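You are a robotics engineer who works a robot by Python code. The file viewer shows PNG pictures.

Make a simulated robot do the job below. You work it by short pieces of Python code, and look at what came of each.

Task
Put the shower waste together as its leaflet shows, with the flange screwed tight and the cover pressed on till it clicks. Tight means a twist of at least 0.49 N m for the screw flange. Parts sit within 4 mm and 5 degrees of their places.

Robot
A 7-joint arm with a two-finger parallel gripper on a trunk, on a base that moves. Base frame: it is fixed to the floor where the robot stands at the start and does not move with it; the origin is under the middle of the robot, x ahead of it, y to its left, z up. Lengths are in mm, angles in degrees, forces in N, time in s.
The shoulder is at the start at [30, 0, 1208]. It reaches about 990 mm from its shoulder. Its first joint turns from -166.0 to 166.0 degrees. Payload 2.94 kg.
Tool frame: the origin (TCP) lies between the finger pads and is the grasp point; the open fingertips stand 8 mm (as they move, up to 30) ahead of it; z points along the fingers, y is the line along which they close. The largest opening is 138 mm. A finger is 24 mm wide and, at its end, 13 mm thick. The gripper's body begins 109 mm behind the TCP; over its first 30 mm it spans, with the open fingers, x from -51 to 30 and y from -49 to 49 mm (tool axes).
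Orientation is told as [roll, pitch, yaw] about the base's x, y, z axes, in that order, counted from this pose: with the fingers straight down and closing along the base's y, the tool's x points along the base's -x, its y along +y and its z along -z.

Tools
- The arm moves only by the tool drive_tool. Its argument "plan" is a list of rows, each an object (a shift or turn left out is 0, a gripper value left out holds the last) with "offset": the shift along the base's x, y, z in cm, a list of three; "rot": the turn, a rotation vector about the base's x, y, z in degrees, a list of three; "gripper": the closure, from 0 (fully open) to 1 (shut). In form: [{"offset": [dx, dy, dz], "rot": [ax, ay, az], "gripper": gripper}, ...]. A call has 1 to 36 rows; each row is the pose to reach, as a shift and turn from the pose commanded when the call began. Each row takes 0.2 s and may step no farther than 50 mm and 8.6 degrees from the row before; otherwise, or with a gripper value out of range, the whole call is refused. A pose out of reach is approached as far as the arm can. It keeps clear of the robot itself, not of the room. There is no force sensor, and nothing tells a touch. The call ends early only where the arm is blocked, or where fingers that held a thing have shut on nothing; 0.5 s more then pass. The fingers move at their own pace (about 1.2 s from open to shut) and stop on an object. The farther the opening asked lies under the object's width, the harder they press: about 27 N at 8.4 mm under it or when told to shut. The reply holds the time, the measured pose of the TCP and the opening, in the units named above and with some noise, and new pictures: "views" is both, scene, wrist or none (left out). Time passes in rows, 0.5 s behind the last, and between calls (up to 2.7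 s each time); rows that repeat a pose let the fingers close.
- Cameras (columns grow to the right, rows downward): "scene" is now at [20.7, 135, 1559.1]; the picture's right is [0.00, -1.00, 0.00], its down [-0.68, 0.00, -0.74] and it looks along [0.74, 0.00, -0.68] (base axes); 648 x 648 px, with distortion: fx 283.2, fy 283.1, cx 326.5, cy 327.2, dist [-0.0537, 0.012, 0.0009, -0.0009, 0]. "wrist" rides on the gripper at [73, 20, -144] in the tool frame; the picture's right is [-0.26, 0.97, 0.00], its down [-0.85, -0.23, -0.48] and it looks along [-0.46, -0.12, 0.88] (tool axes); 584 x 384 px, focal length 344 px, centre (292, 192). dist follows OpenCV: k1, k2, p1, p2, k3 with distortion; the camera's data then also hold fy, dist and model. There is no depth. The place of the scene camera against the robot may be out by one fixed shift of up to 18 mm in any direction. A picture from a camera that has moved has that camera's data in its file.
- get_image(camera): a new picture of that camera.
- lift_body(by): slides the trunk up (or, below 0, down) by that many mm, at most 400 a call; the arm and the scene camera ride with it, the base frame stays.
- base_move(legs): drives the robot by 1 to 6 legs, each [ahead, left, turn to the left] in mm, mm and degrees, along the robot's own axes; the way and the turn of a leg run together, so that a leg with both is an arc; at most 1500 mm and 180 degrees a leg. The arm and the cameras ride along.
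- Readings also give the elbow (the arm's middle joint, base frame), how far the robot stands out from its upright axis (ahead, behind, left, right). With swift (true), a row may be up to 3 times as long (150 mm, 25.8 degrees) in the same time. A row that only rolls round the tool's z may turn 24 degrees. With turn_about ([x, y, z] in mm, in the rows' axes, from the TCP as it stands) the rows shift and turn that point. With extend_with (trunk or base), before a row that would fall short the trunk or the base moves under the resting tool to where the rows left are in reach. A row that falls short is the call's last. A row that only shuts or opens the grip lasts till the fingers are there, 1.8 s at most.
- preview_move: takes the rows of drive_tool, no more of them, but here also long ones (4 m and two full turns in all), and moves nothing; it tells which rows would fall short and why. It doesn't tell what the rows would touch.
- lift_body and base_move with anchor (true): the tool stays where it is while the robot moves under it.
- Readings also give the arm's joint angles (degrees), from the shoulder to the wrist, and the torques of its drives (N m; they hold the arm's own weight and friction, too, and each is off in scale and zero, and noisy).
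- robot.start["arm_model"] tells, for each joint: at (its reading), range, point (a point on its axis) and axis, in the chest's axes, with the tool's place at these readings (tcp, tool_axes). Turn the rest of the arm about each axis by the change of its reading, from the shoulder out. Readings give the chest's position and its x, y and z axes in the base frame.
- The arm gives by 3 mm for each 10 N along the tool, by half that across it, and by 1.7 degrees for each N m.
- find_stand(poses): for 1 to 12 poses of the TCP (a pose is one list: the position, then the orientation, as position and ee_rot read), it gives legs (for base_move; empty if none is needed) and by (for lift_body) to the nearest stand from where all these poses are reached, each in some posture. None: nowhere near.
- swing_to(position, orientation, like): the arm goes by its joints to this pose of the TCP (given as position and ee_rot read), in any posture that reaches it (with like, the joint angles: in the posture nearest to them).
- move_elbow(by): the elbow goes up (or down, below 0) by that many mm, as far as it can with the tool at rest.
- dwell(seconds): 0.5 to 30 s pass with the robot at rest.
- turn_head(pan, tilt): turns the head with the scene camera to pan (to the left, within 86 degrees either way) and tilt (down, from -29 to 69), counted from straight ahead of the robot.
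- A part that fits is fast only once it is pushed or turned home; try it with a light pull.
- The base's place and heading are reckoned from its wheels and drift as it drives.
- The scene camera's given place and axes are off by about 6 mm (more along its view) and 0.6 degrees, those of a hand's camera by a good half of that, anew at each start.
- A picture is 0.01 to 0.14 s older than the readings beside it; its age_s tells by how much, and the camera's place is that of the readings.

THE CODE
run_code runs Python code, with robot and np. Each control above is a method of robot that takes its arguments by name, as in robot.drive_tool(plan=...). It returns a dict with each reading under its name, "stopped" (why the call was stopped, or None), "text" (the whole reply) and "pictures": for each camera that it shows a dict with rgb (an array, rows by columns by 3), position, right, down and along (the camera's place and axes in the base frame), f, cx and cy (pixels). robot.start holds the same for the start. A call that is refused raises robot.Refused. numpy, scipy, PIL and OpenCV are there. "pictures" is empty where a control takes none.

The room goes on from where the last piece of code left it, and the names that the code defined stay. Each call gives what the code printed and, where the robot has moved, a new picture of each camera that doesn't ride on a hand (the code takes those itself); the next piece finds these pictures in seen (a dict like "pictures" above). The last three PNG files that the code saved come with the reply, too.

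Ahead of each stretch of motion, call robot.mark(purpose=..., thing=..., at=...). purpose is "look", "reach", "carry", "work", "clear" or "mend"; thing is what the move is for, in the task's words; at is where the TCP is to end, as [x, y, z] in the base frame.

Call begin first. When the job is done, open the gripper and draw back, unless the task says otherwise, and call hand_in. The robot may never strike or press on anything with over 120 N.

Request:
begin()

```text
The code runs in /workdir/runs/start0.
time_s: 0.0
position: [272.3, -226.8, 1183.4]
ee_rot: [0.0, -0.1, 0.1]
gripper_width: 138.0
joint angles: [4.1, -7.0, -36.3, 120.3, -4.6, 65.5, -38.3]
joint torques: [-0.45, -4.32, 0.26, -7.43, -0.08, 0.04, 0.0]
elbow: [10.2, -18.7, 1567.8]
trunk travel left (down, up): [-428.0, 26.0]
robot x, y, heading: [0.8, 0.7, -0.0]
stands out: [322.0, 283.0, 283.0, 320.0]
chest position: [1.1, -0.4, 1207.4]
chest axes: [[1.0, 0.0, 0.0], [0.0, 1.0, 0.0], [0.0, 0.0, 1.0]]
head pan, tilt: [0.0, 42.7]
at 0 s; pictures: scene
```

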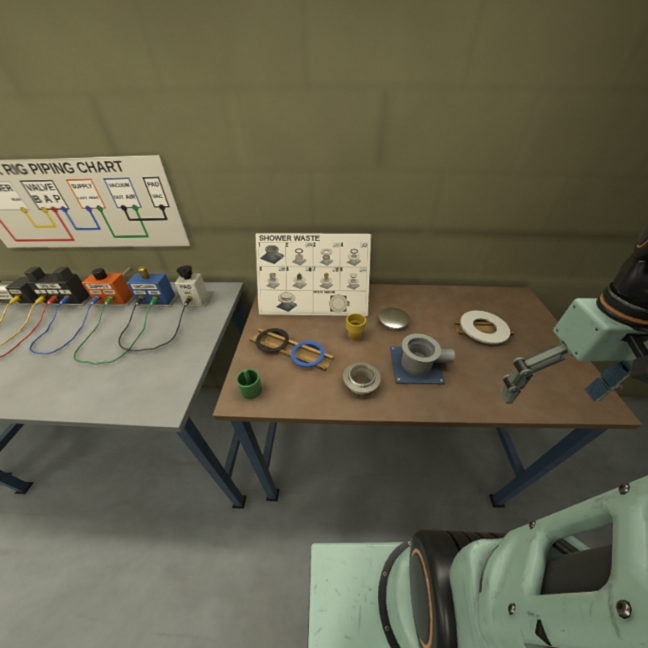

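```python
from PIL import Image
import cv2, json
print({k:v for k,v in robot.start.items() if k not in('pictures','text')})
r=robot.get_image(camera='scene'); p=r['pictures']['scene']; P0=p
print({k:v for k,v in p.items() if k!='rgb'})
def crop(p,box,s,name):
    im=Image.fromarray(p['rgb'] if isinstance(p,dict) else p).crop(box); im=im.resize((int(im.width*s),int(im.height*s)),Image.LANCZOS); im.save(name)
crop(p,(245,225,385,325),8,'a.png')
crop(p,(215,290,535,420),4,'b.png')
w=robot.get_image(camera='wrist')['pictures']['wrist']; Image.fromarray(w['rgb']).save('c.png')
print({k:v for k,v in w.items() if k!='rgb'})
```

```text
{'stopped': None, 'time_s': 0.0, 'position': [272.3, -226.8, 1183.4], 'ee_rot': [0.0, -0.1, 0.1], 'gripper_width': 138.0, 'joint angles': [4.1, -7.0, -36.3, 120.3, -4.6, 65.5, -38.3], 'joint torques': [-0.45, -4.32, 0.26, -7.43, -0.08, 0.04, 0.0], 'elbow': [10.2, -18.7, 1567.8], 'trunk travel left (down, up)': [-428.0, 26.0], 'robot x, y, heading': [0.8, 0.7, -0.0], 'stands out': [322.0, 283.0, 283.0, 320.0], 'chest position': [1.1, -0.4, 1207.4], 'chest axes': [[1.0, 0.0, 0.0], [0.0, 1.0, 0.0], [0.0, 0.0, 1.0]], 'head pan, tilt': [0.0, 42.7], 'arm_model': {'at': [4.11, -7.05, -36.3, 120.26, -4.55, 65.49, -38.32], 'range': [[-164.0, 164.0], [-84.0, 118.0], [-147.0, 147.0], [2.0, 147.0], [-164.0, 164.0], [-115.0, 115.0], [-172.0, 172.0]], 'point': [[30.0, 0.0, -140.0], [30.0, 0.0, 0.0], [16.8, 0.9, 107.2], [11.8, -19.0, 360.7], [101.2, -93.1, 345.2], [271.1, -227.3, 246.5], [271.2, -227.3, 176.5]], 'axis': [[0.0, 0.0, -1.0], [0.0716, 0.9974, 0.0], [-0.1223, 0.0088, 0.9924], [0.6438, 0.7618, 0.0726], [0.7141, -0.564, -0.4147], [0.6199, 0.7847, 0.0004], [0.0004, 0.0002, -1.0]], 'slides': [False, False, False, False, False, False, False], 'tcp': [271.3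, -227.3, -25.5], 'tool_axes': [[-1.0, -0.0001, -0.0004], [-0.0001, 1.0, 0.0002], [0.0004, 0.0002, -1.0]]}}
{'position': array([  20.7,  135. , 1559.1]), 'right': array([ 0., -1.,  0.]), 'down': array([-0.6777,  0.    , -0.7353]), 'along': array([ 0.7353,  0.    , -0.6777]), 'f': 283.2, 'cx': 326.5, 'cy': 327.2, 'fy': 283.1, 'dist': array([-0.0537,  0.012 ,  0.0009, -0.0009,  0.    ]), 'model': 'radial', 'age_s': 0.116}
{'position': array([ 197.2, -206.9, 1326.8]), 'right': array([ 2.626e-01,  9.649e-01, -2.000e-04]), 'down': array([ 0.8484, -0.2308,  0.4764]), 'along': array([ 0.4596, -0.1253, -0.8792]), 'f': 344.4, 'cx': 292.0, 'cy': 192.0, 'age_s': 0.111}
at 0 s; pictures: a.png, b.png, c.png
```

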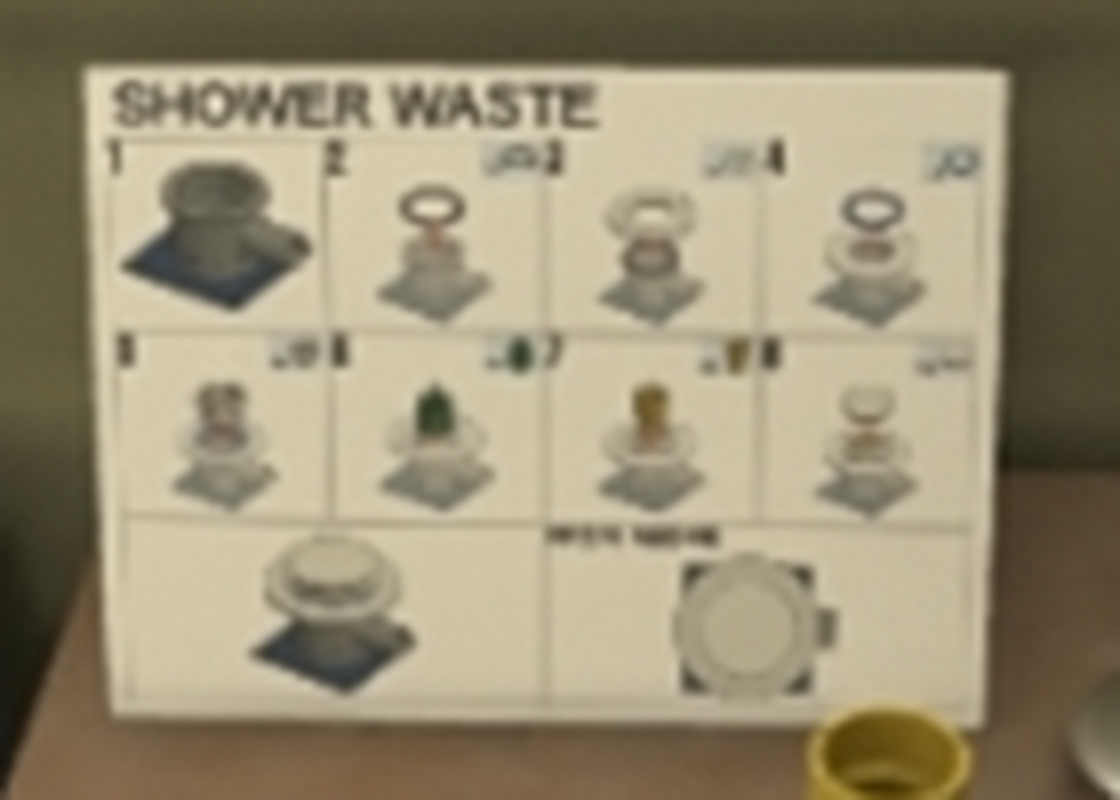

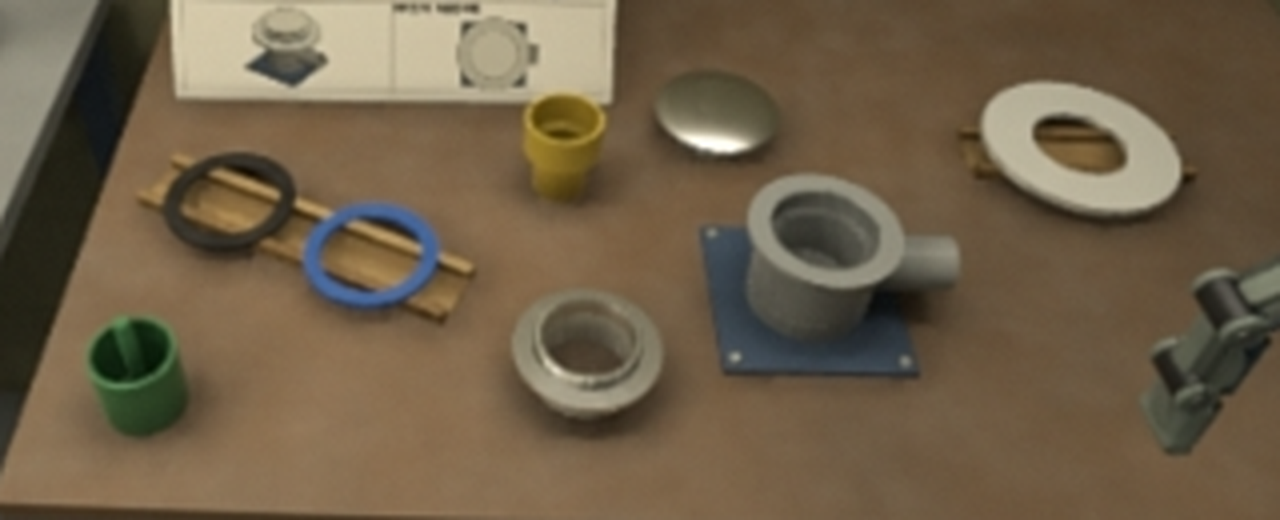

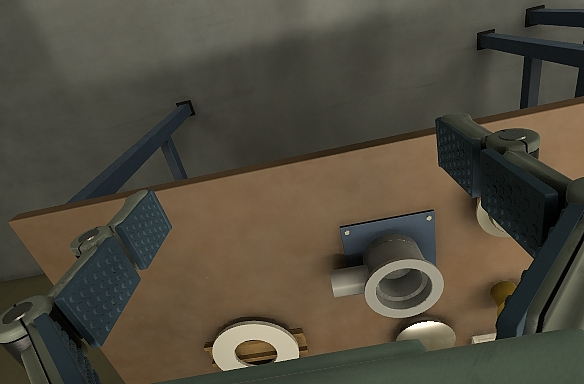

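```python
from scipy.spatial.transform import Rotation as Rot
from scipy.optimize import least_squares
def Kd(p):
    K=np.array([[p['f'],0,p['cx']],[0,p.get('fy',p['f']),p['cy']],[0,0,1.]]); d=np.array(p.get('dist',np.zeros(5)),float); return K,d
def RM(p): return np.array([p['right'],p['down'],p['along']],float)
def ray(p,u,v):
    K,d=Kd(p); x=cv2.undistortPoints(np.array([[[u,v]]],float),K,d)[0,0]
    r=RM(p).T@np.array([x[0],x[1],1]); return r/np.linalg.norm(r)
def proj(p,X):
    X=np.atleast_2d(X).astype(float); K,d=Kd(p); c=(X-p['position'])@RM(p).T
    return cv2.projectPoints(c,np.zeros(3),np.zeros(3),K,d)[0][:,0]
def onz(p,u,v,z):
    r=ray(p,u,v); o=np.array(p['position']); return o+r*(z-o[2])/r[2]
def tri(obs):
    A=np.zeros((3,3));b=np.zeros(3)
    for p,u,v in obs:
        r=ray(p,u,v);M=np.eye(3)-np.outer(r,r);A+=M;b+=M@p['position']
    X=np.linalg.solve(A,b); return X,[np.round(proj(p,X)[0]-[u,v],1) for p,u,v in obs]
def avg(cam,n=6):
    ps=[robot.get_image(camera=cam)['pictures'][cam] for i in range(n)]
    p=dict(ps[0]); p['rgb']=np.clip(np.mean([q['rgb'].astype(float) for q in ps],0)+.5,0,255).astype(np.uint8)
    for k in('position','right','down','along'): p[k]=np.mean([q[k] for q in ps],0)
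    return p
np.set_printoptions(precision=1,suppress=True)
S0=avg('scene',10);W0=avg('wrist',6)
def grid(p,box,s,name,step=10):
    from PIL import ImageDraw
    im=Image.fromarray(p['rgb'] if isinstance(p,dict) else p).crop(box); im=im.resize((int(im.width*s),int(im.height*s)),Image.BICUBIC)
    d=ImageDraw.Draw(im)
    for u in range((box[0]+step-1)//step*step,box[2],step):
        x=(u-box[0]+.5)*s; d.line([(x,0),(x,8)],fill='red'); d.text((x+2,8),str(u),fill='red')
        for v in range((box[1]+step-1)//step*step,box[3],step):
            y=(v-box[1]+.5)*s; d.ellipse([x-1,y-1,x+1,y+1],fill='red')
    for v in range((box[1]+step-1)//step*step,box[3],step):
        y=(v-box[1]+.5)*s; d.text((2,y-5),str(v),fill='red')
    im.save(name)
grid(S0,(335,300,465,405),8,'a.png'); grid(W0,(320,195,510,355),6,'b.png'); crop(S0,(250,228,378,322),9,'c.png')
print(robot.get_image(camera='scene')['text'])
```

```text
taken
at 0 s; pictures: a.png, b.png, c.png
```

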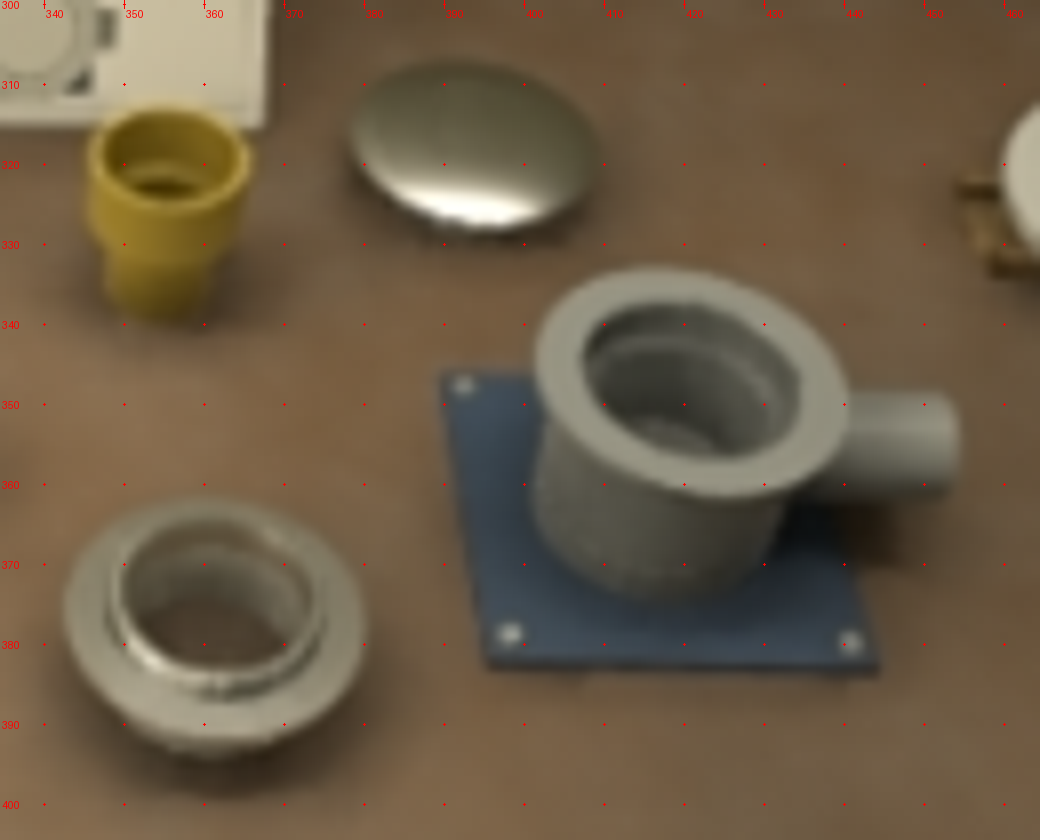

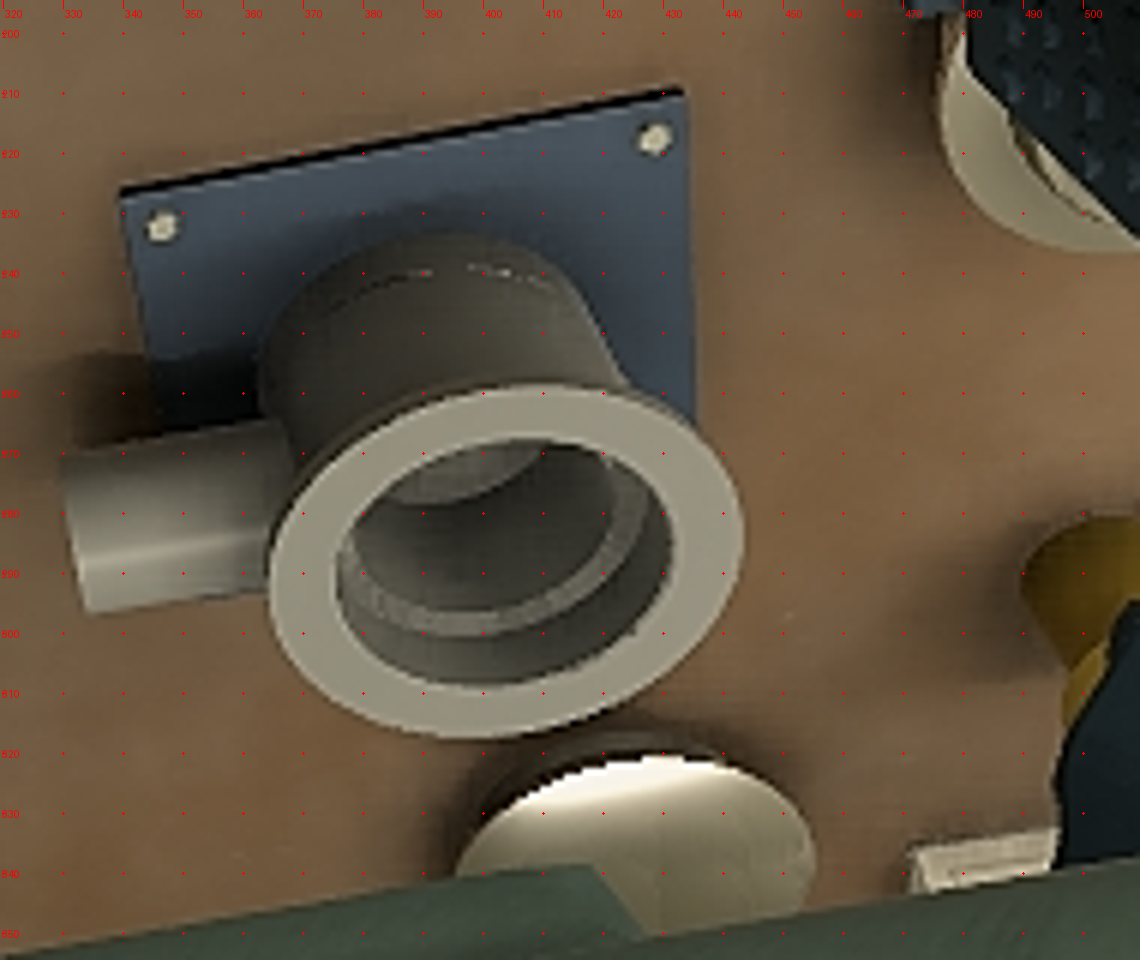

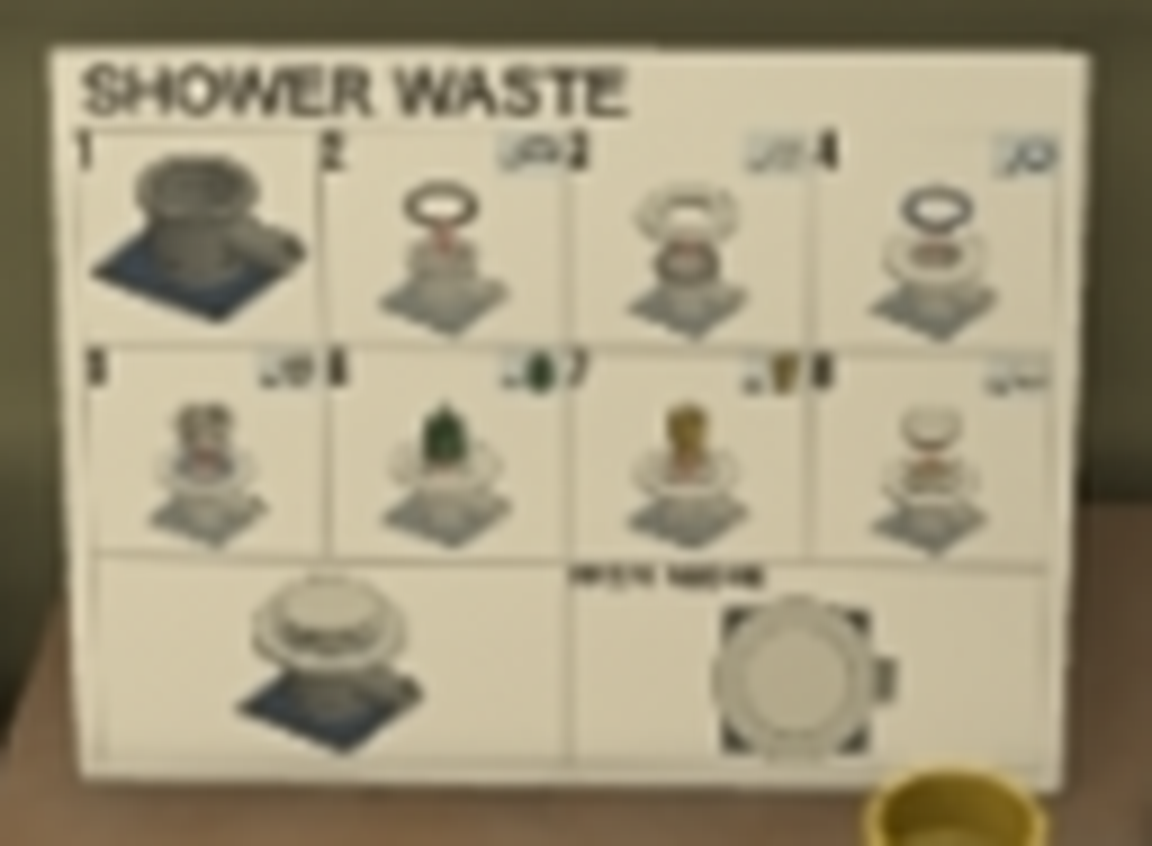

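```python
print(tri([(S0,398.3,378.8),(W0,428.5,217.5)]))
print(tri([(S0,440.8,379.7),(W0,346.5,232.2)]))
print(tri([(S0,395.3,382),(W0,433.8,210.5)]))
print(tri([(S0,444.3,382.3),(W0,339.5,227.5)]))
print(tri([(S0,420.8,346.7),(W0,403.7,288.3)]))
grid(S0,(225,315,345,410),9,'a.png'); grid(S0,(445,300,525,355),10,'b.png');grid(W0,(195,305,315,384),8,'c.png')
```

```text
(array([532.3, -78.8, 877.2]), [array([0. , 0.4]), array([0.2, 0.7])])
(array([ 528.3, -206.6,  875.7]), [array([0.1, 0.6]), array([0.3, 1.2])])
(array([523.8, -68.9, 873.6]), [array([0. , 0.3]), array([0.2, 0.5])])
(array([ 519.5, -215.5,  873. ]), [array([0.1, 1. ]), array([0.5, 1.7])])
(array([ 594.3, -144.7,  949.9]), [array([-0. ,  0.5]), array([0.2, 1. ])])
at 0 s; pictures: a.png, b.png, c.png
```

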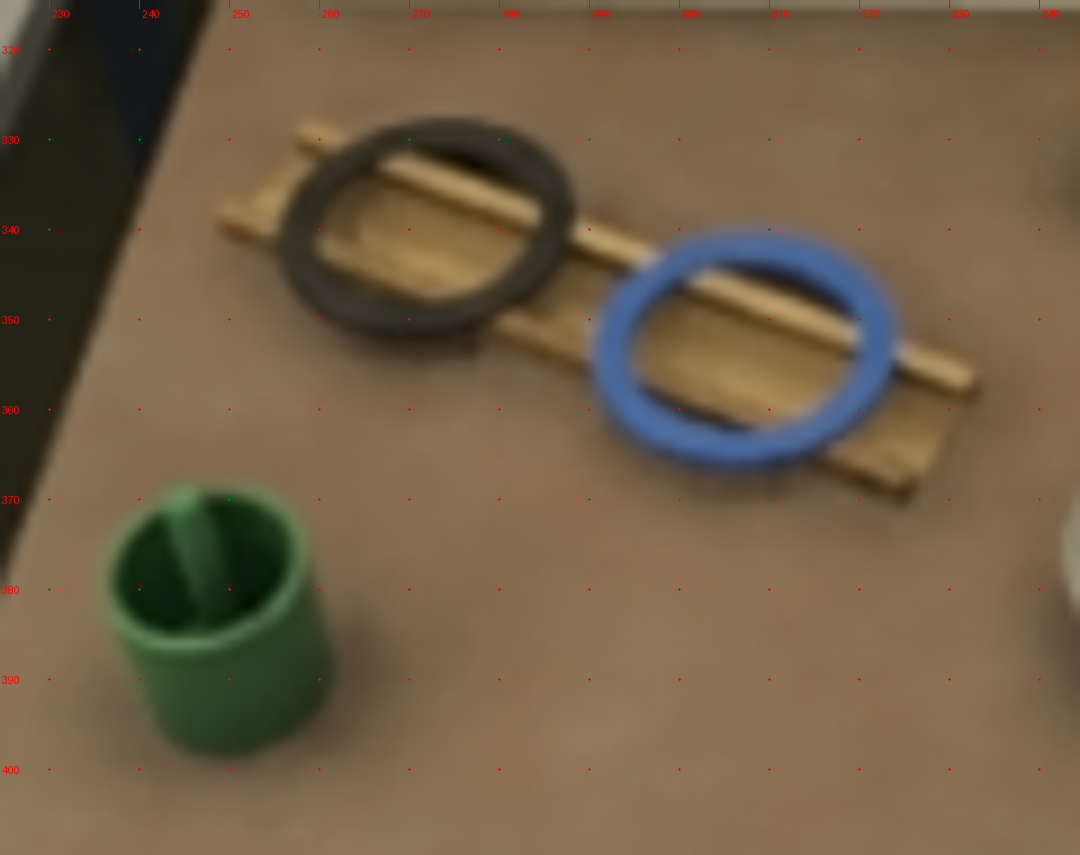

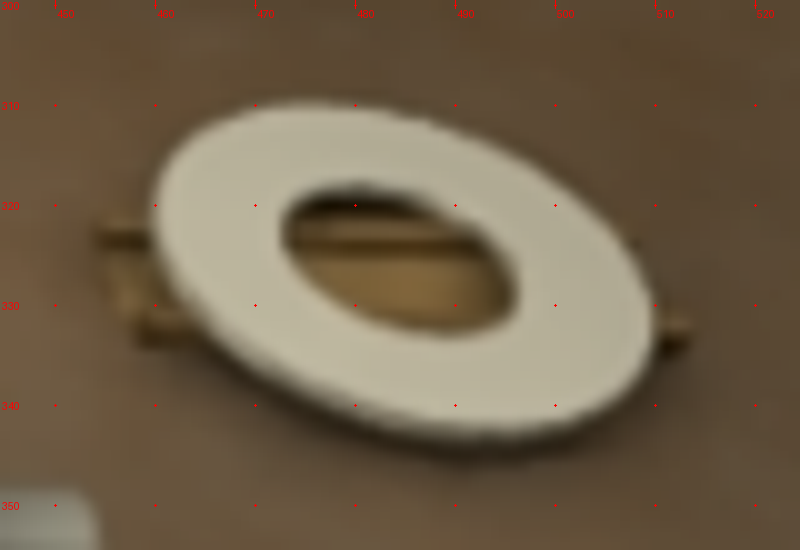

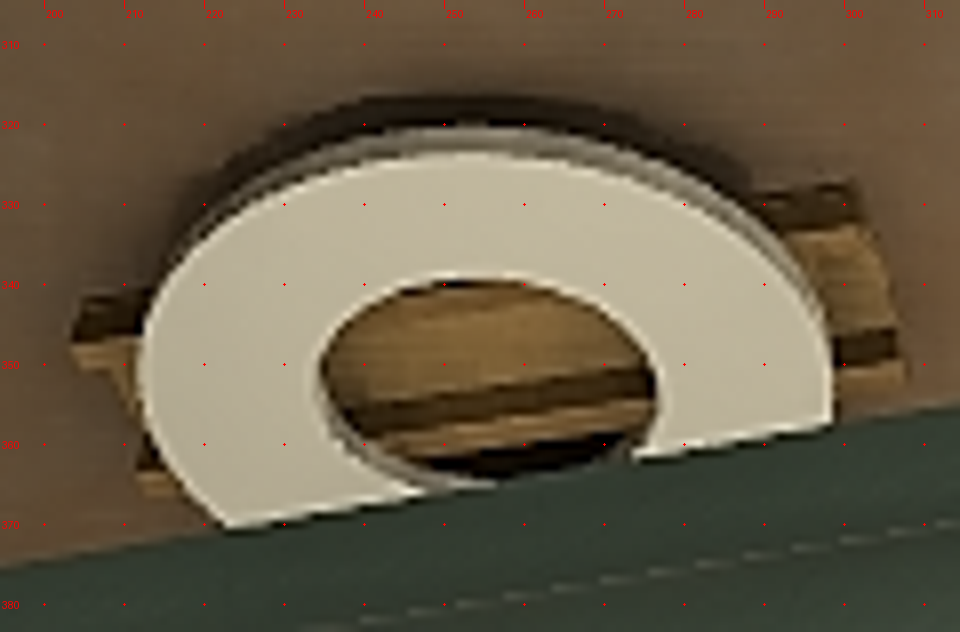

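```python
from scipy.ndimage import map_coordinates, gaussian_filter
def circ(c,n=90,a0=0,a1=360):
    t=np.radians(np.linspace(a0,a1,n,endpoint=False)); return np.c_[c[0]+c[3]*np.cos(t),c[1]+c[3]*np.sin(t),np.full(n,c[2])]
def fitz(p,pts,z):
    X=np.array([onz(p,u,v,z) for u,v in pts])[:,:2]
    s=np.linalg.lstsq(np.c_[2*X,np.ones(len(X))],(X**2).sum(1),rcond=None)[0]
    r=np.sqrt(s[2]+s[0]**2+s[1]**2)
    q=least_squares(lambda q:np.hypot(X[:,0]-q[0],X[:,1]-q[1])-q[2],[s[0],s[1],r],loss='soft_l1',f_scale=.4).x
    return np.array([q[0],q[1],z,q[2]])
def edges(p,c,w=2.5,n=90,a0=0,a1=360,sign=0,thr=4,mask=None,chan=None):
    img=gaussian_filter(p['rgb'].astype(float),(.6,.6,0))
    A=proj(p,circ(c,n,a0,a1)); B=proj(p,circ(c,n,a0+.5,a1+.5)); O=proj(p,circ([c[0],c[1],c[2],c[3]+1],n,a0,a1))
    out=[]; s=np.arange(-w,w+.01,.1)
    for a,b,o in zip(A,B,O):
        t=(b-a)/np.linalg.norm(b-a); nn=np.array([t[1],-t[0]]); nn*=np.sign(nn@(o-a))
        q=a+s[:,None]*nn
        if q.min()<2 or q[:,0].max()>img.shape[1]-3 or q[:,1].max()>img.shape[0]-3: continue
        if mask is not None and not mask(*a): continue
        f=lambda q:np.stack([map_coordinates(img[...,k],[q[:,1],q[:,0]],order=1) for k in range(3)],1)
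        g=f(q+.7*nn)-f(q-.7*nn)
        m=np.linalg.norm(g,axis=1) if sign==0 else sign*(g@np.array(chan if chan is not None else [.58,.58,.58]))
        i=m.argmax()
        if m[i]>thr and 0<i<len(s)-1:
            j=m>0.7*m[i]; j&=abs(s-s[i])<1.2
            out.append(a+nn*np.average(s[j],weights=m[j]-.7*m[i]+1e-6))
    return np.array(out)
def refine(p,c,it=2,**k):
    for i in range(it):
        e=edges(p,c,**k); c=fitz(p,e,c[2])
    return c,e
def over(p,cs,box,s,name,pts=None):
    from PIL import ImageDraw
    im=Image.fromarray(p['rgb']).crop(box); im=im.resize((int(im.width*s),int(im.height*s)),Image.BICUBIC); d=ImageDraw.Draw(im)
    for c,col in zip(cs,['red','cyan','lime','magenta','yellow','orange','white']*5):
        for u,v in proj(p,circ(c,72)):
            x=(u-box[0]+.5)*s;y=(v-box[1]+.5)*s; d.ellipse([x-1,y-1,x+1,y+1],fill=col)
    if pts is not None:
        for u,v in pts:
            x=(u-box[0]+.5)*s;y=(v-box[1]+.5)*s; d.ellipse([x-1,y-1,x+1,y+1],fill='blue')
    im.save(name)
def px(box,s,pts): return [(box[0]+x/s-.5,box[1]+y/s-.5) for x,y in pts]
b=(225,315)
C={}
C['black']=fitz(S0,px(b,9,[(280,245),(450,117),(575,205),(400,335),(320,175),(540,280)]),895)
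C['blue']=fitz(S0,px(b,9,[(592,350),(760,230),(897,340),(730,465),(640,270),(860,410)]),895)
C['bluei']=fitz(S0,px(b,9,[(632,350),(760,262),(860,340),(735,432)]),895)
C['green']=fitz(S0,px(b,9,[(107,585),(220,485),(305,550),(190,648)]),925)
b=(445,300)
C['white']=fitz(S0,px(b,10,[(153,215),(320,100),(655,320),(470,428),(560,185),(250,355)]),895)
C['whitei']=fitz(S0,px(b,10,[(280,235),(360,183),(518,290),(440,337)]),895)
b=(335,300)
C['body']=fitz(S0,px(b,8,[(537,355),(660,267),(849,410),(730,493)]),950)
C['bodyi']=fitz(S0,px(b,8,[(583,360),(670,302),(801,395),(720,459)]),950)
C['fl']=fitz(S0,px(b,8,[(63,615),(210,497),(367,620),(215,738)]),900)
C['flc']=fitz(S0,px(b,8,[(110,595),(212,510),(322,600),(215,690)]),912)
C['yel']=fitz(S0,px(b,8,[(90,160),(168,105),(250,160),(168,208)]),930)
C['cov']=fitz(S0,px(b,8,[(350,130),(460,60),(598,160),(480,230)]),885)
for k in C:
    c,e=refine(S0,C[k],w=1.5); print(k,C[k],c); C[k]=c
for z in (890,895,900):
    print(refine(W0,fitz(W0,px((195,305),8,[(142,380),(470,152),(833,390),(225,525)]),z),a0=70,a1=290)[0], refine(S0,fitz(S0,proj(S0,circ(C['white'])),z),w=1.5)[0])
for z in (945,950,955):
    print(refine(W0,fitz(W0,px((320,195),6,[(270,580),(540,385),(745,530),(470,738)]),z))[0], refine(S0,fitz(S0,proj(S0,circ(C['body'])),z),w=1.5)[0])
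    print(refine(W0,fitz(W0,px((320,195),6,[(337,580),(530,438),(673,540),(480,685)]),z))[0])
over(S0,list(C.values()),(225,295,525,410),4,'a.png')
```

```text
black [682.7 315.3 895.   54. ] [681.3 315.  895.   56.1]
blue [623.6 195.8 895.   53.4] [624.  195.9 895.   53.7]
bluei [622.4 195.2 895.   40. ] [622.4 196.1 895.   39.6]
green [503.4 355.1 925.   30.8] [503.5 356.2 925.   26.7]
white [ 753.7 -424.9  895.    86.8] [ 751.7 -425.5  895.    85.4]
whitei [ 751.8 -425.2  895.    40.5] [ 750.3 -424.9  895.    39.3]
body [ 597.9 -146.3  950.    57.4] [ 596.6 -145.7  950.    57.6]
bodyi [ 596.1 -145.7  950.    39.9] [ 596.  -145.5  950.    40. ]
fl [527.1  34.  900.   54.7] [525.7  34.1 900.   54.3]
flc [524.8  35.  912.   39.2] [518.3  36.3 912.   39.7]
yel [744.7  36.1 930.   33.7] [743.9  32.9 930.   30.5]
cov [ 808.1 -111.5  885.    57.5] [ 808.1 -112.2  885.    57.5]
[ 751.1 -431.2  890.    84.1] [ 757.2 -429.7  890.    86. ]
[ 744.8 -428.6  895.    83.1] [ 751.7 -425.5  895.    85.4]
[ 738.5 -426.1  900.    82.2] [ 746.2 -421.3  900.    84.7]
[ 600.1 -144.5  945.    58.4] [ 601.4 -148.   945.    58.1]
[ 599.1 -144.5  945.    41.2]
[ 594.8 -145.3  950.    57.6] [ 596.6 -145.7  950.    57.6]
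[ 593.8 -145.3  950.    40.7]
[ 589.5 -146.1  955.    56.9] [ 591.9 -143.4  955.    57.2]
[ 588.6 -146.1  955.    40.2]
at 0 s; pictures: a.png
```

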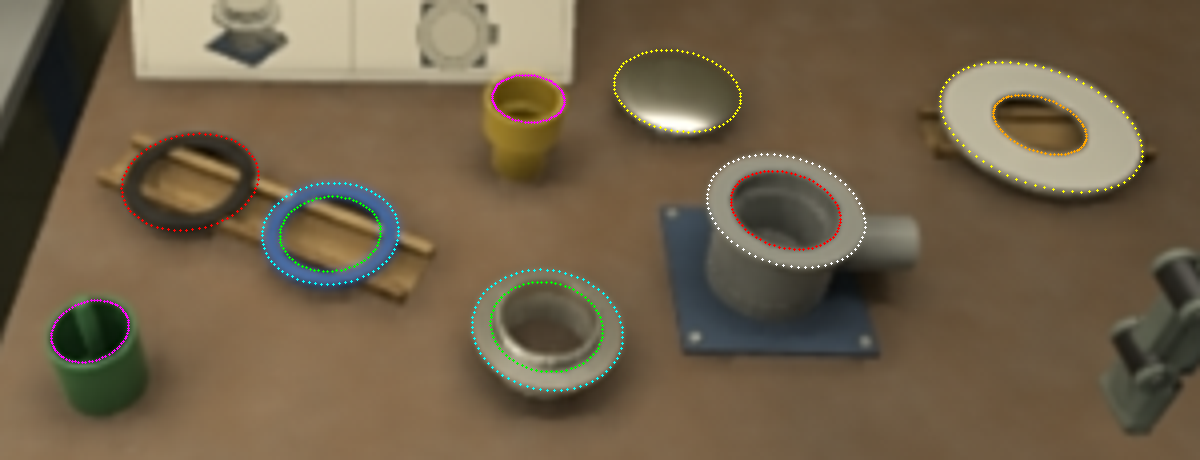

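```python
print(onz(S0,214,416,870),onz(S0,640,424,870),onz(S0,258,315,870),onz(S0,367,315,870), onz(S0,272,500,0))
poses=[[682,315,905,0,0,-60],[682,315,1020,0,0,-60],[595,-145,970,0,0,0],[595,-145,1130,0,0,0],[690,-428,915,0,0,-90],[690,-428,1020,0,0,-90],[808,-112,900,0,0,0],[808,-112,1040,0,0,0],[503,355,940,0,0,0],[525,34,930,0,0,0],[744,34,1100,0,0,0]]
print(robot.find_stand(poses=poses)['text'])
grid(W0,(0,170,200,384),5,'a.png');grid(W0,(410,90,584,290),5,'b.png');crop(S0,(480,230,648,430),5,'c.png')
```

```text
[414.3 439.  870. ] [ 379.6 -722.4  870. ] [836.5 393.7 870. ] [836.3 -17.8 870. ] [451.8 404.    0. ]
legs: [[225.0, -75.0, 0.0]]
by: 0.0
at 0 s; pictures: scene, a.png, b.png, c.png
```

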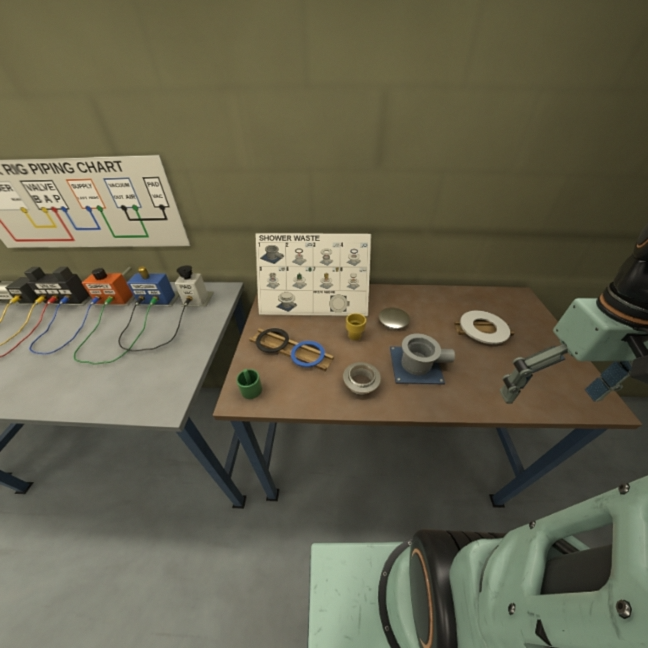

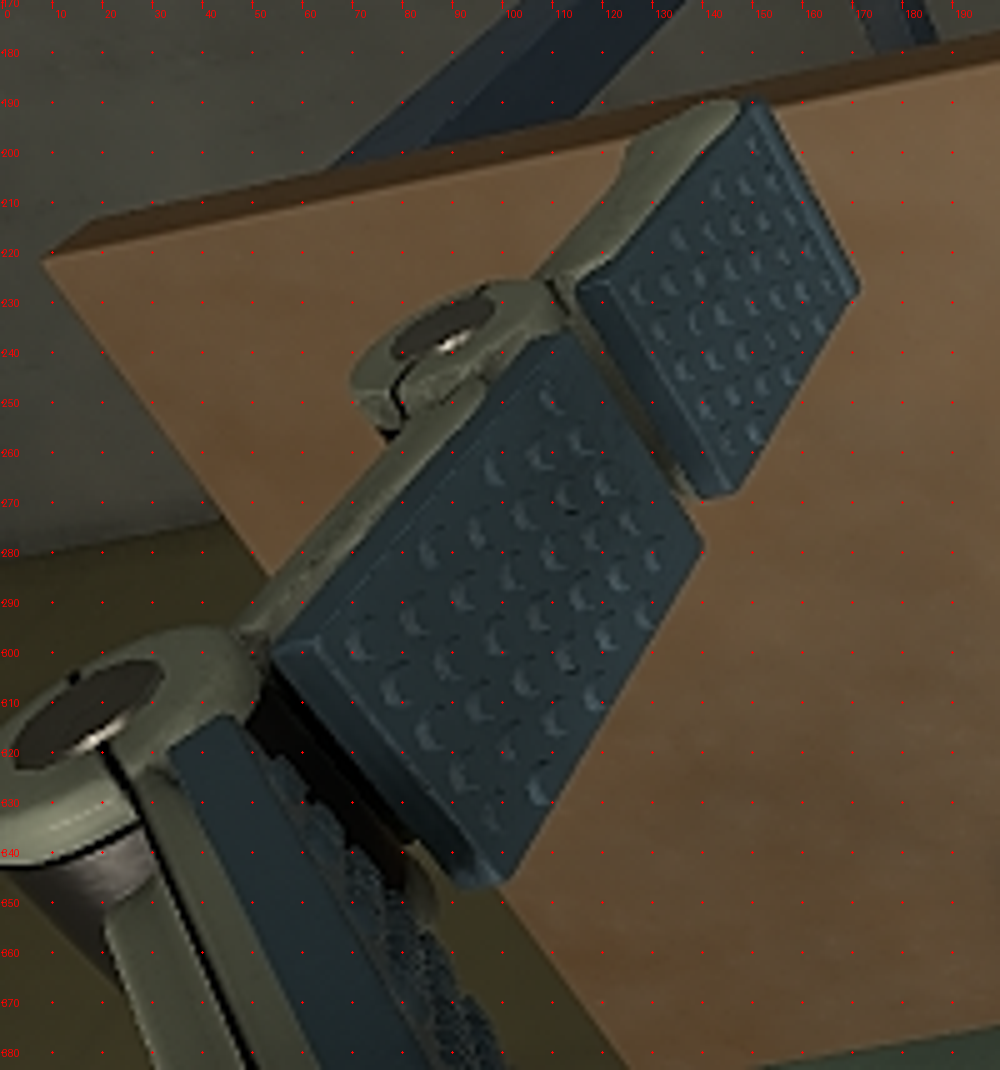

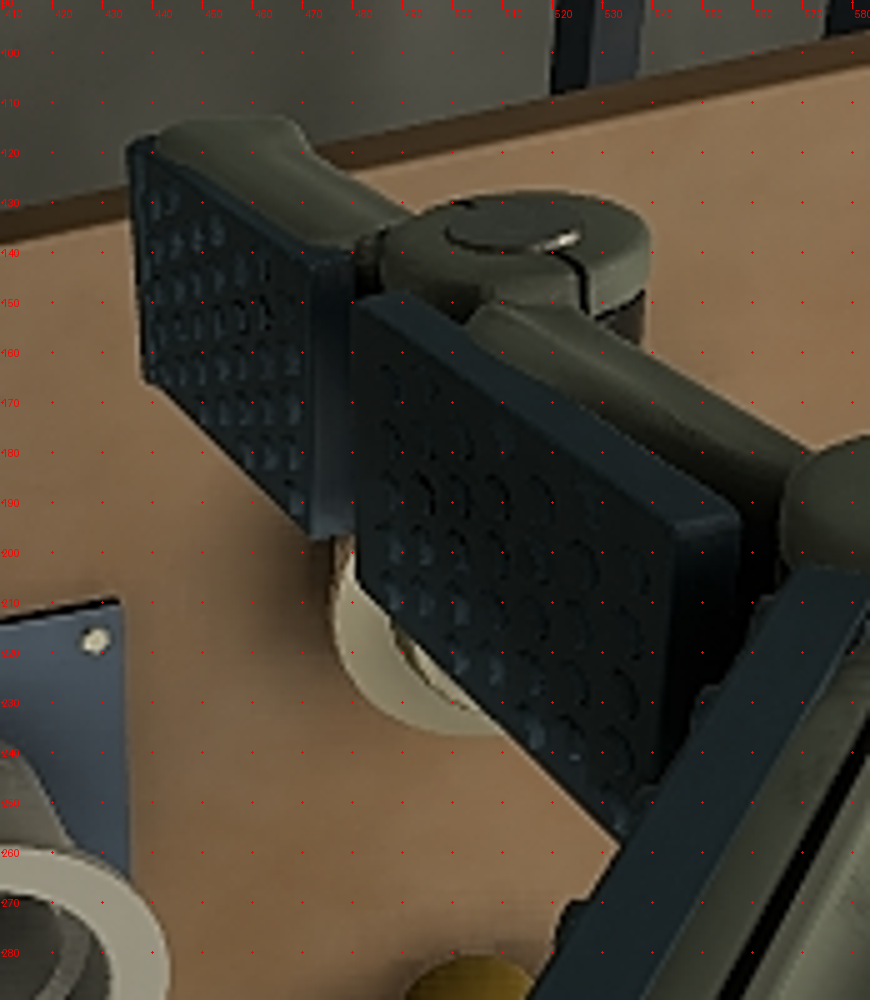

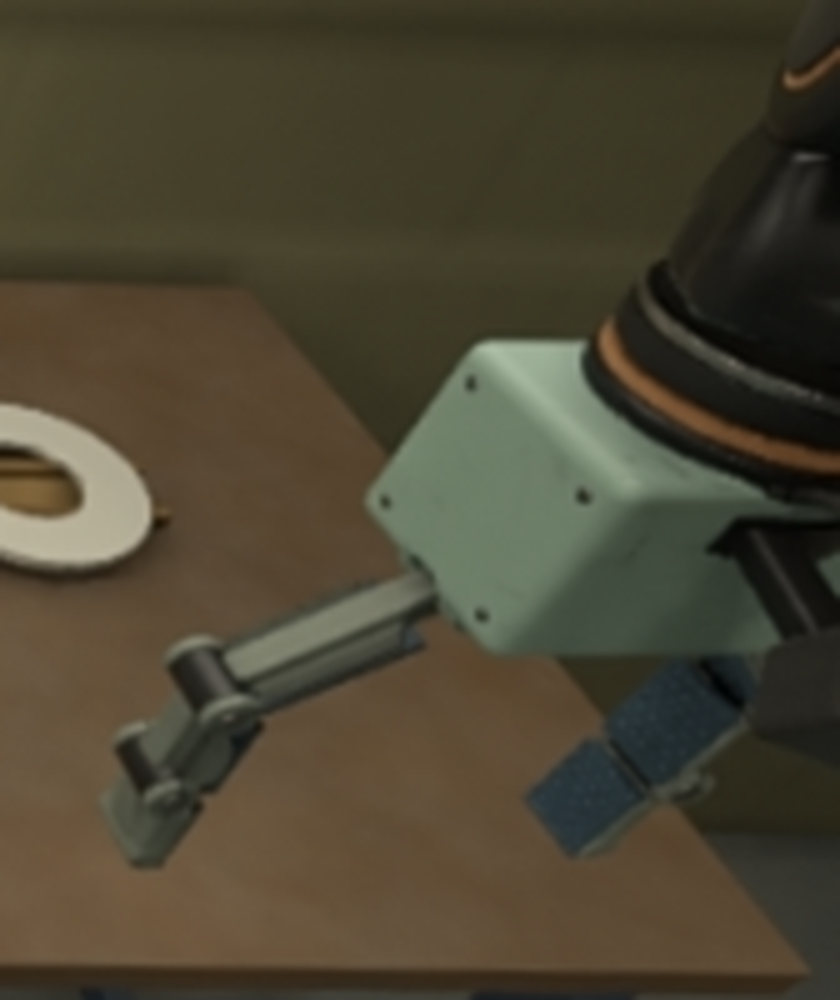

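```python
robot.mark(purpose='reach',thing='black seal ring of the shower waste',at=[472,-287,1183])
r=robot.base_move(legs=[[200,-60,0]]); print(r['text']); last=r
S1=avg('scene',10);W1=avg('wrist',6)
print(S1['position'])
Image.fromarray(W1['rgb']).resize((1168,768),Image.BICUBIC).save('b.png')
print(proj(S1,[[836,394,870],[836,-18,870],[880,394,1150]]))
crop(S1,(200,250,360,375),7,'a.png')
```

```text
time_s: 2.9
position: [469.0, -284.5, 1181.9]
ee_rot: [0.0, -0.1, 0.0]
gripper_width: 138.0
joint angles: [-10.5, -9.0, -49.1, 120.2, -7.4, 65.8, -35.2]
joint torques: [-0.44, -2.35, 0.65, -7.35, 0.0, 0.03, -0.04]
elbow: [198.3, -88.9, 1568.2]
trunk travel left (down, up): [-428.0, 26.0]
robot x, y, heading: [197.6, -58.6, -0.1]
stands out: [322.0, 283.0, 283.0, 320.0]
chest position: [196.6, -57.6, 1208.0]
chest axes: [[1.0, -0.0011, -0.0002], [0.0011, 1.0, 0.0001], [0.0002, -0.0001, 1.0]]
head pan, tilt: [0.0, 42.7]
[ 218.2   77.9 1558.9]
[[229.6 354.1]
 [355.8 354.1]
 [210.1 273. ]]
at 3 s; pictures: scene, b.png, a.png
```

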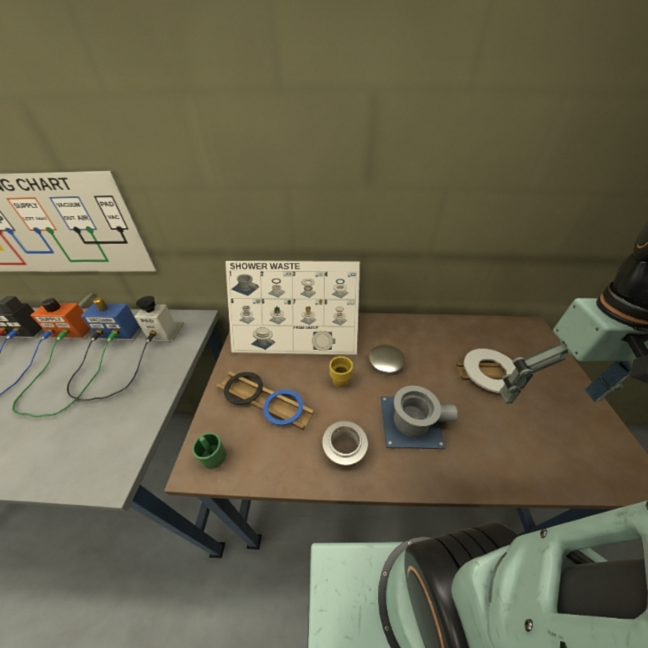

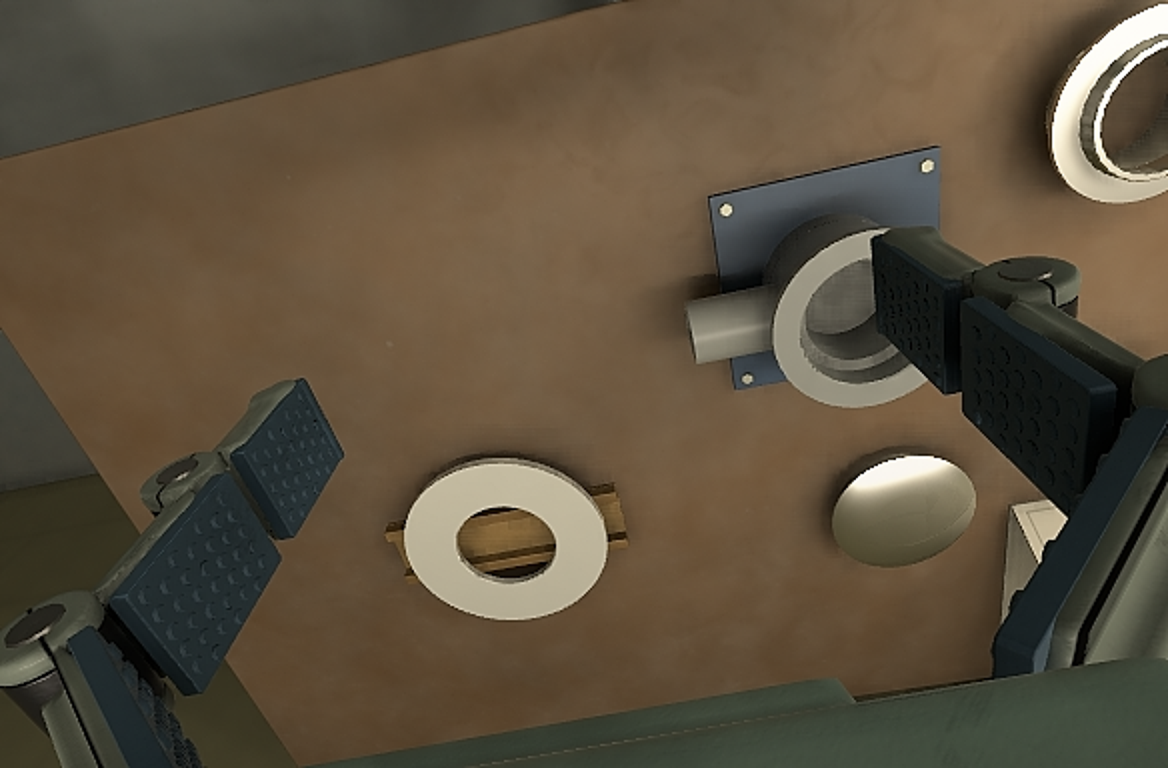

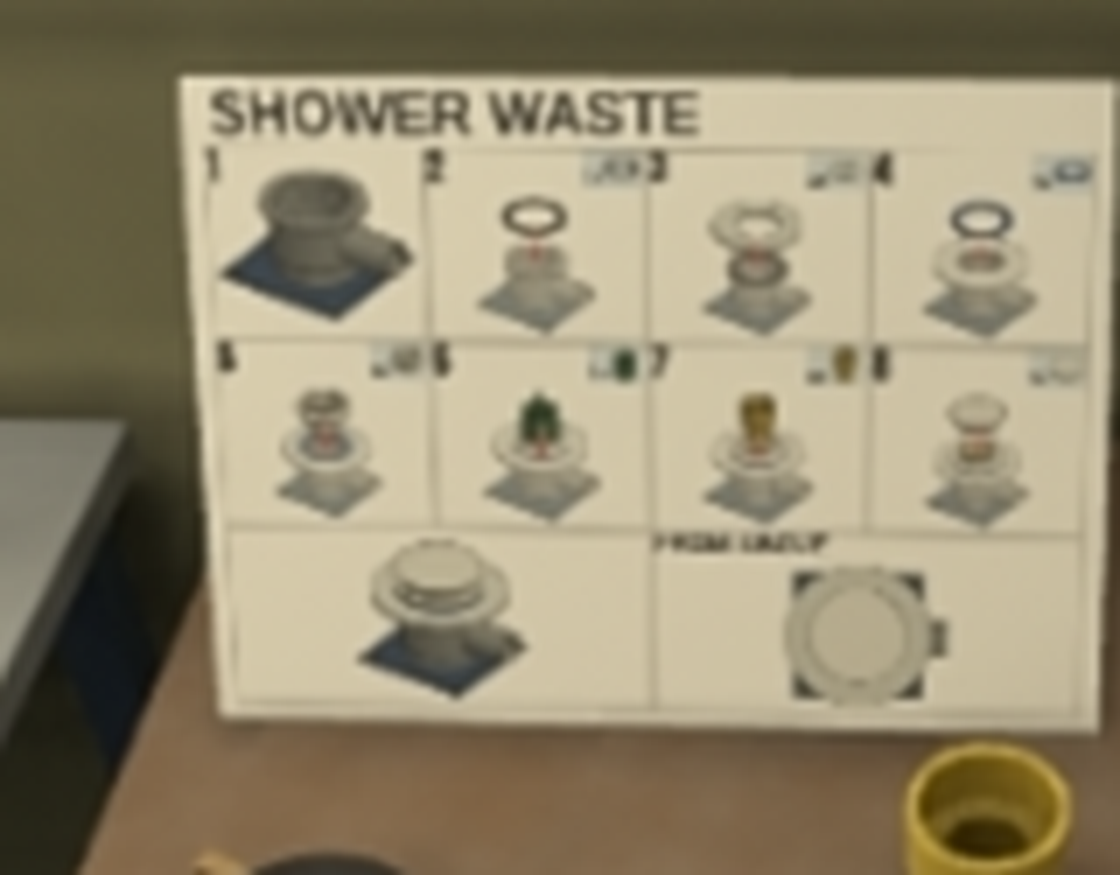

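```python
np.set_printoptions(precision=2,suppress=True)
for i in range(4):
    r=robot.get_image(camera='wrist'); print([ (k,r[k]) for k in r if k not in('pictures','text')], r['pictures']['wrist']['position'],r['pictures']['wrist']['along']*100)
R0=np.diag([-1.,1,-1])
def RT(e): return Rot.from_euler('xyz',e,degrees=True).as_matrix()@R0
for W,rd in((W0,robot.start),(W1,last)):
    R=RT(rd['ee_rot']); print(R.T@(W['position']-rd['position']), (RM(W)@R).round(4).tolist())
for k in C:
    c,e=refine(S1,C[k],w=1.5); print(k,C[k],c)
print(refine(W1,[751,-431,890,84],w=4)[0])
print(tri([(W0,428.5,217.5),(W1,927/2-.25,166/2-.25)]),tri([(W0,346.5,232.2),(W1,726/2-.25,210/2-.25)]))
grid(S1,(185,340,375,480),6,'a.png')
```

```text
[('stopped', None), ('taken', '')] [ 395.2 -264.8 1325.8] [ 45.88 -12.48 -87.97]
[('stopped', None), ('taken', '')] [ 395.2 -264.8 1325.8] [ 45.88 -12.48 -87.97]
[('stopped', None), ('taken', '')] [ 395.2 -264.8 1325.8] [ 45.88 -12.48 -87.97]
[('stopped', None), ('taken', '')] [ 395.2 -264.8 1325.8] [ 45.88 -12.48 -87.97]
[  74.81   20.03 -143.53] [[-0.2643, 0.9644, 0.0007], [-0.8488, -0.2323, -0.4749], [-0.4578, -0.1261, 0.88]]
[  73.55   19.7  -144.03] [[-0.2627, 0.9648, 0.0003], [-0.8496, -0.2312, -0.4739], [-0.4573, -0.1248, 0.8805]]
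black [681.28 314.98 895.    56.11] [687.96 312.49 895.    55.94]
blue [623.97 195.87 895.    53.74] [629.67 194.18 895.    53.11]
bluei [622.35 196.11 895.    39.57] [628.07 194.41 895.    39.6 ]
green [503.47 356.17 925.    26.65] [506.71 355.43 925.    27.  ]
white [ 751.68 -425.52  895.     85.36] [ 750.73 -427.31  895.     86.36]
whitei [ 750.35 -424.94  895.     39.25] [ 752.14 -424.99  895.     39.5 ]
body [ 596.64 -145.7   950.     57.63] [ 597.96 -145.65  950.     57.35]
bodyi [ 595.99 -145.51  950.     39.98] [ 597.64 -145.33  950.     40.28]
fl [525.74  34.12 900.    54.28] [528.37  33.96 900.    54.42]
flc [518.26  36.32 912.    39.74] [523.05  35.16 912.    38.59]
yel [743.94  32.93 930.    30.45] [742.67  32.74 930.    30.82]
cov [ 808.1  -112.19  885.     57.49] [ 808.75 -112.51  885.     56.95]
[ 751.87 -428.97  890.     83.74]
(array([536.37, -76.36, 870.49]), [array([0.5, 0.1]), array([-0.7, -0. ])]) (array([ 530.52, -205.67,  870.01]), [array([0.6, 0.1]), array([-0.8, -0. ])])
at 3 s; pictures: a.png
```

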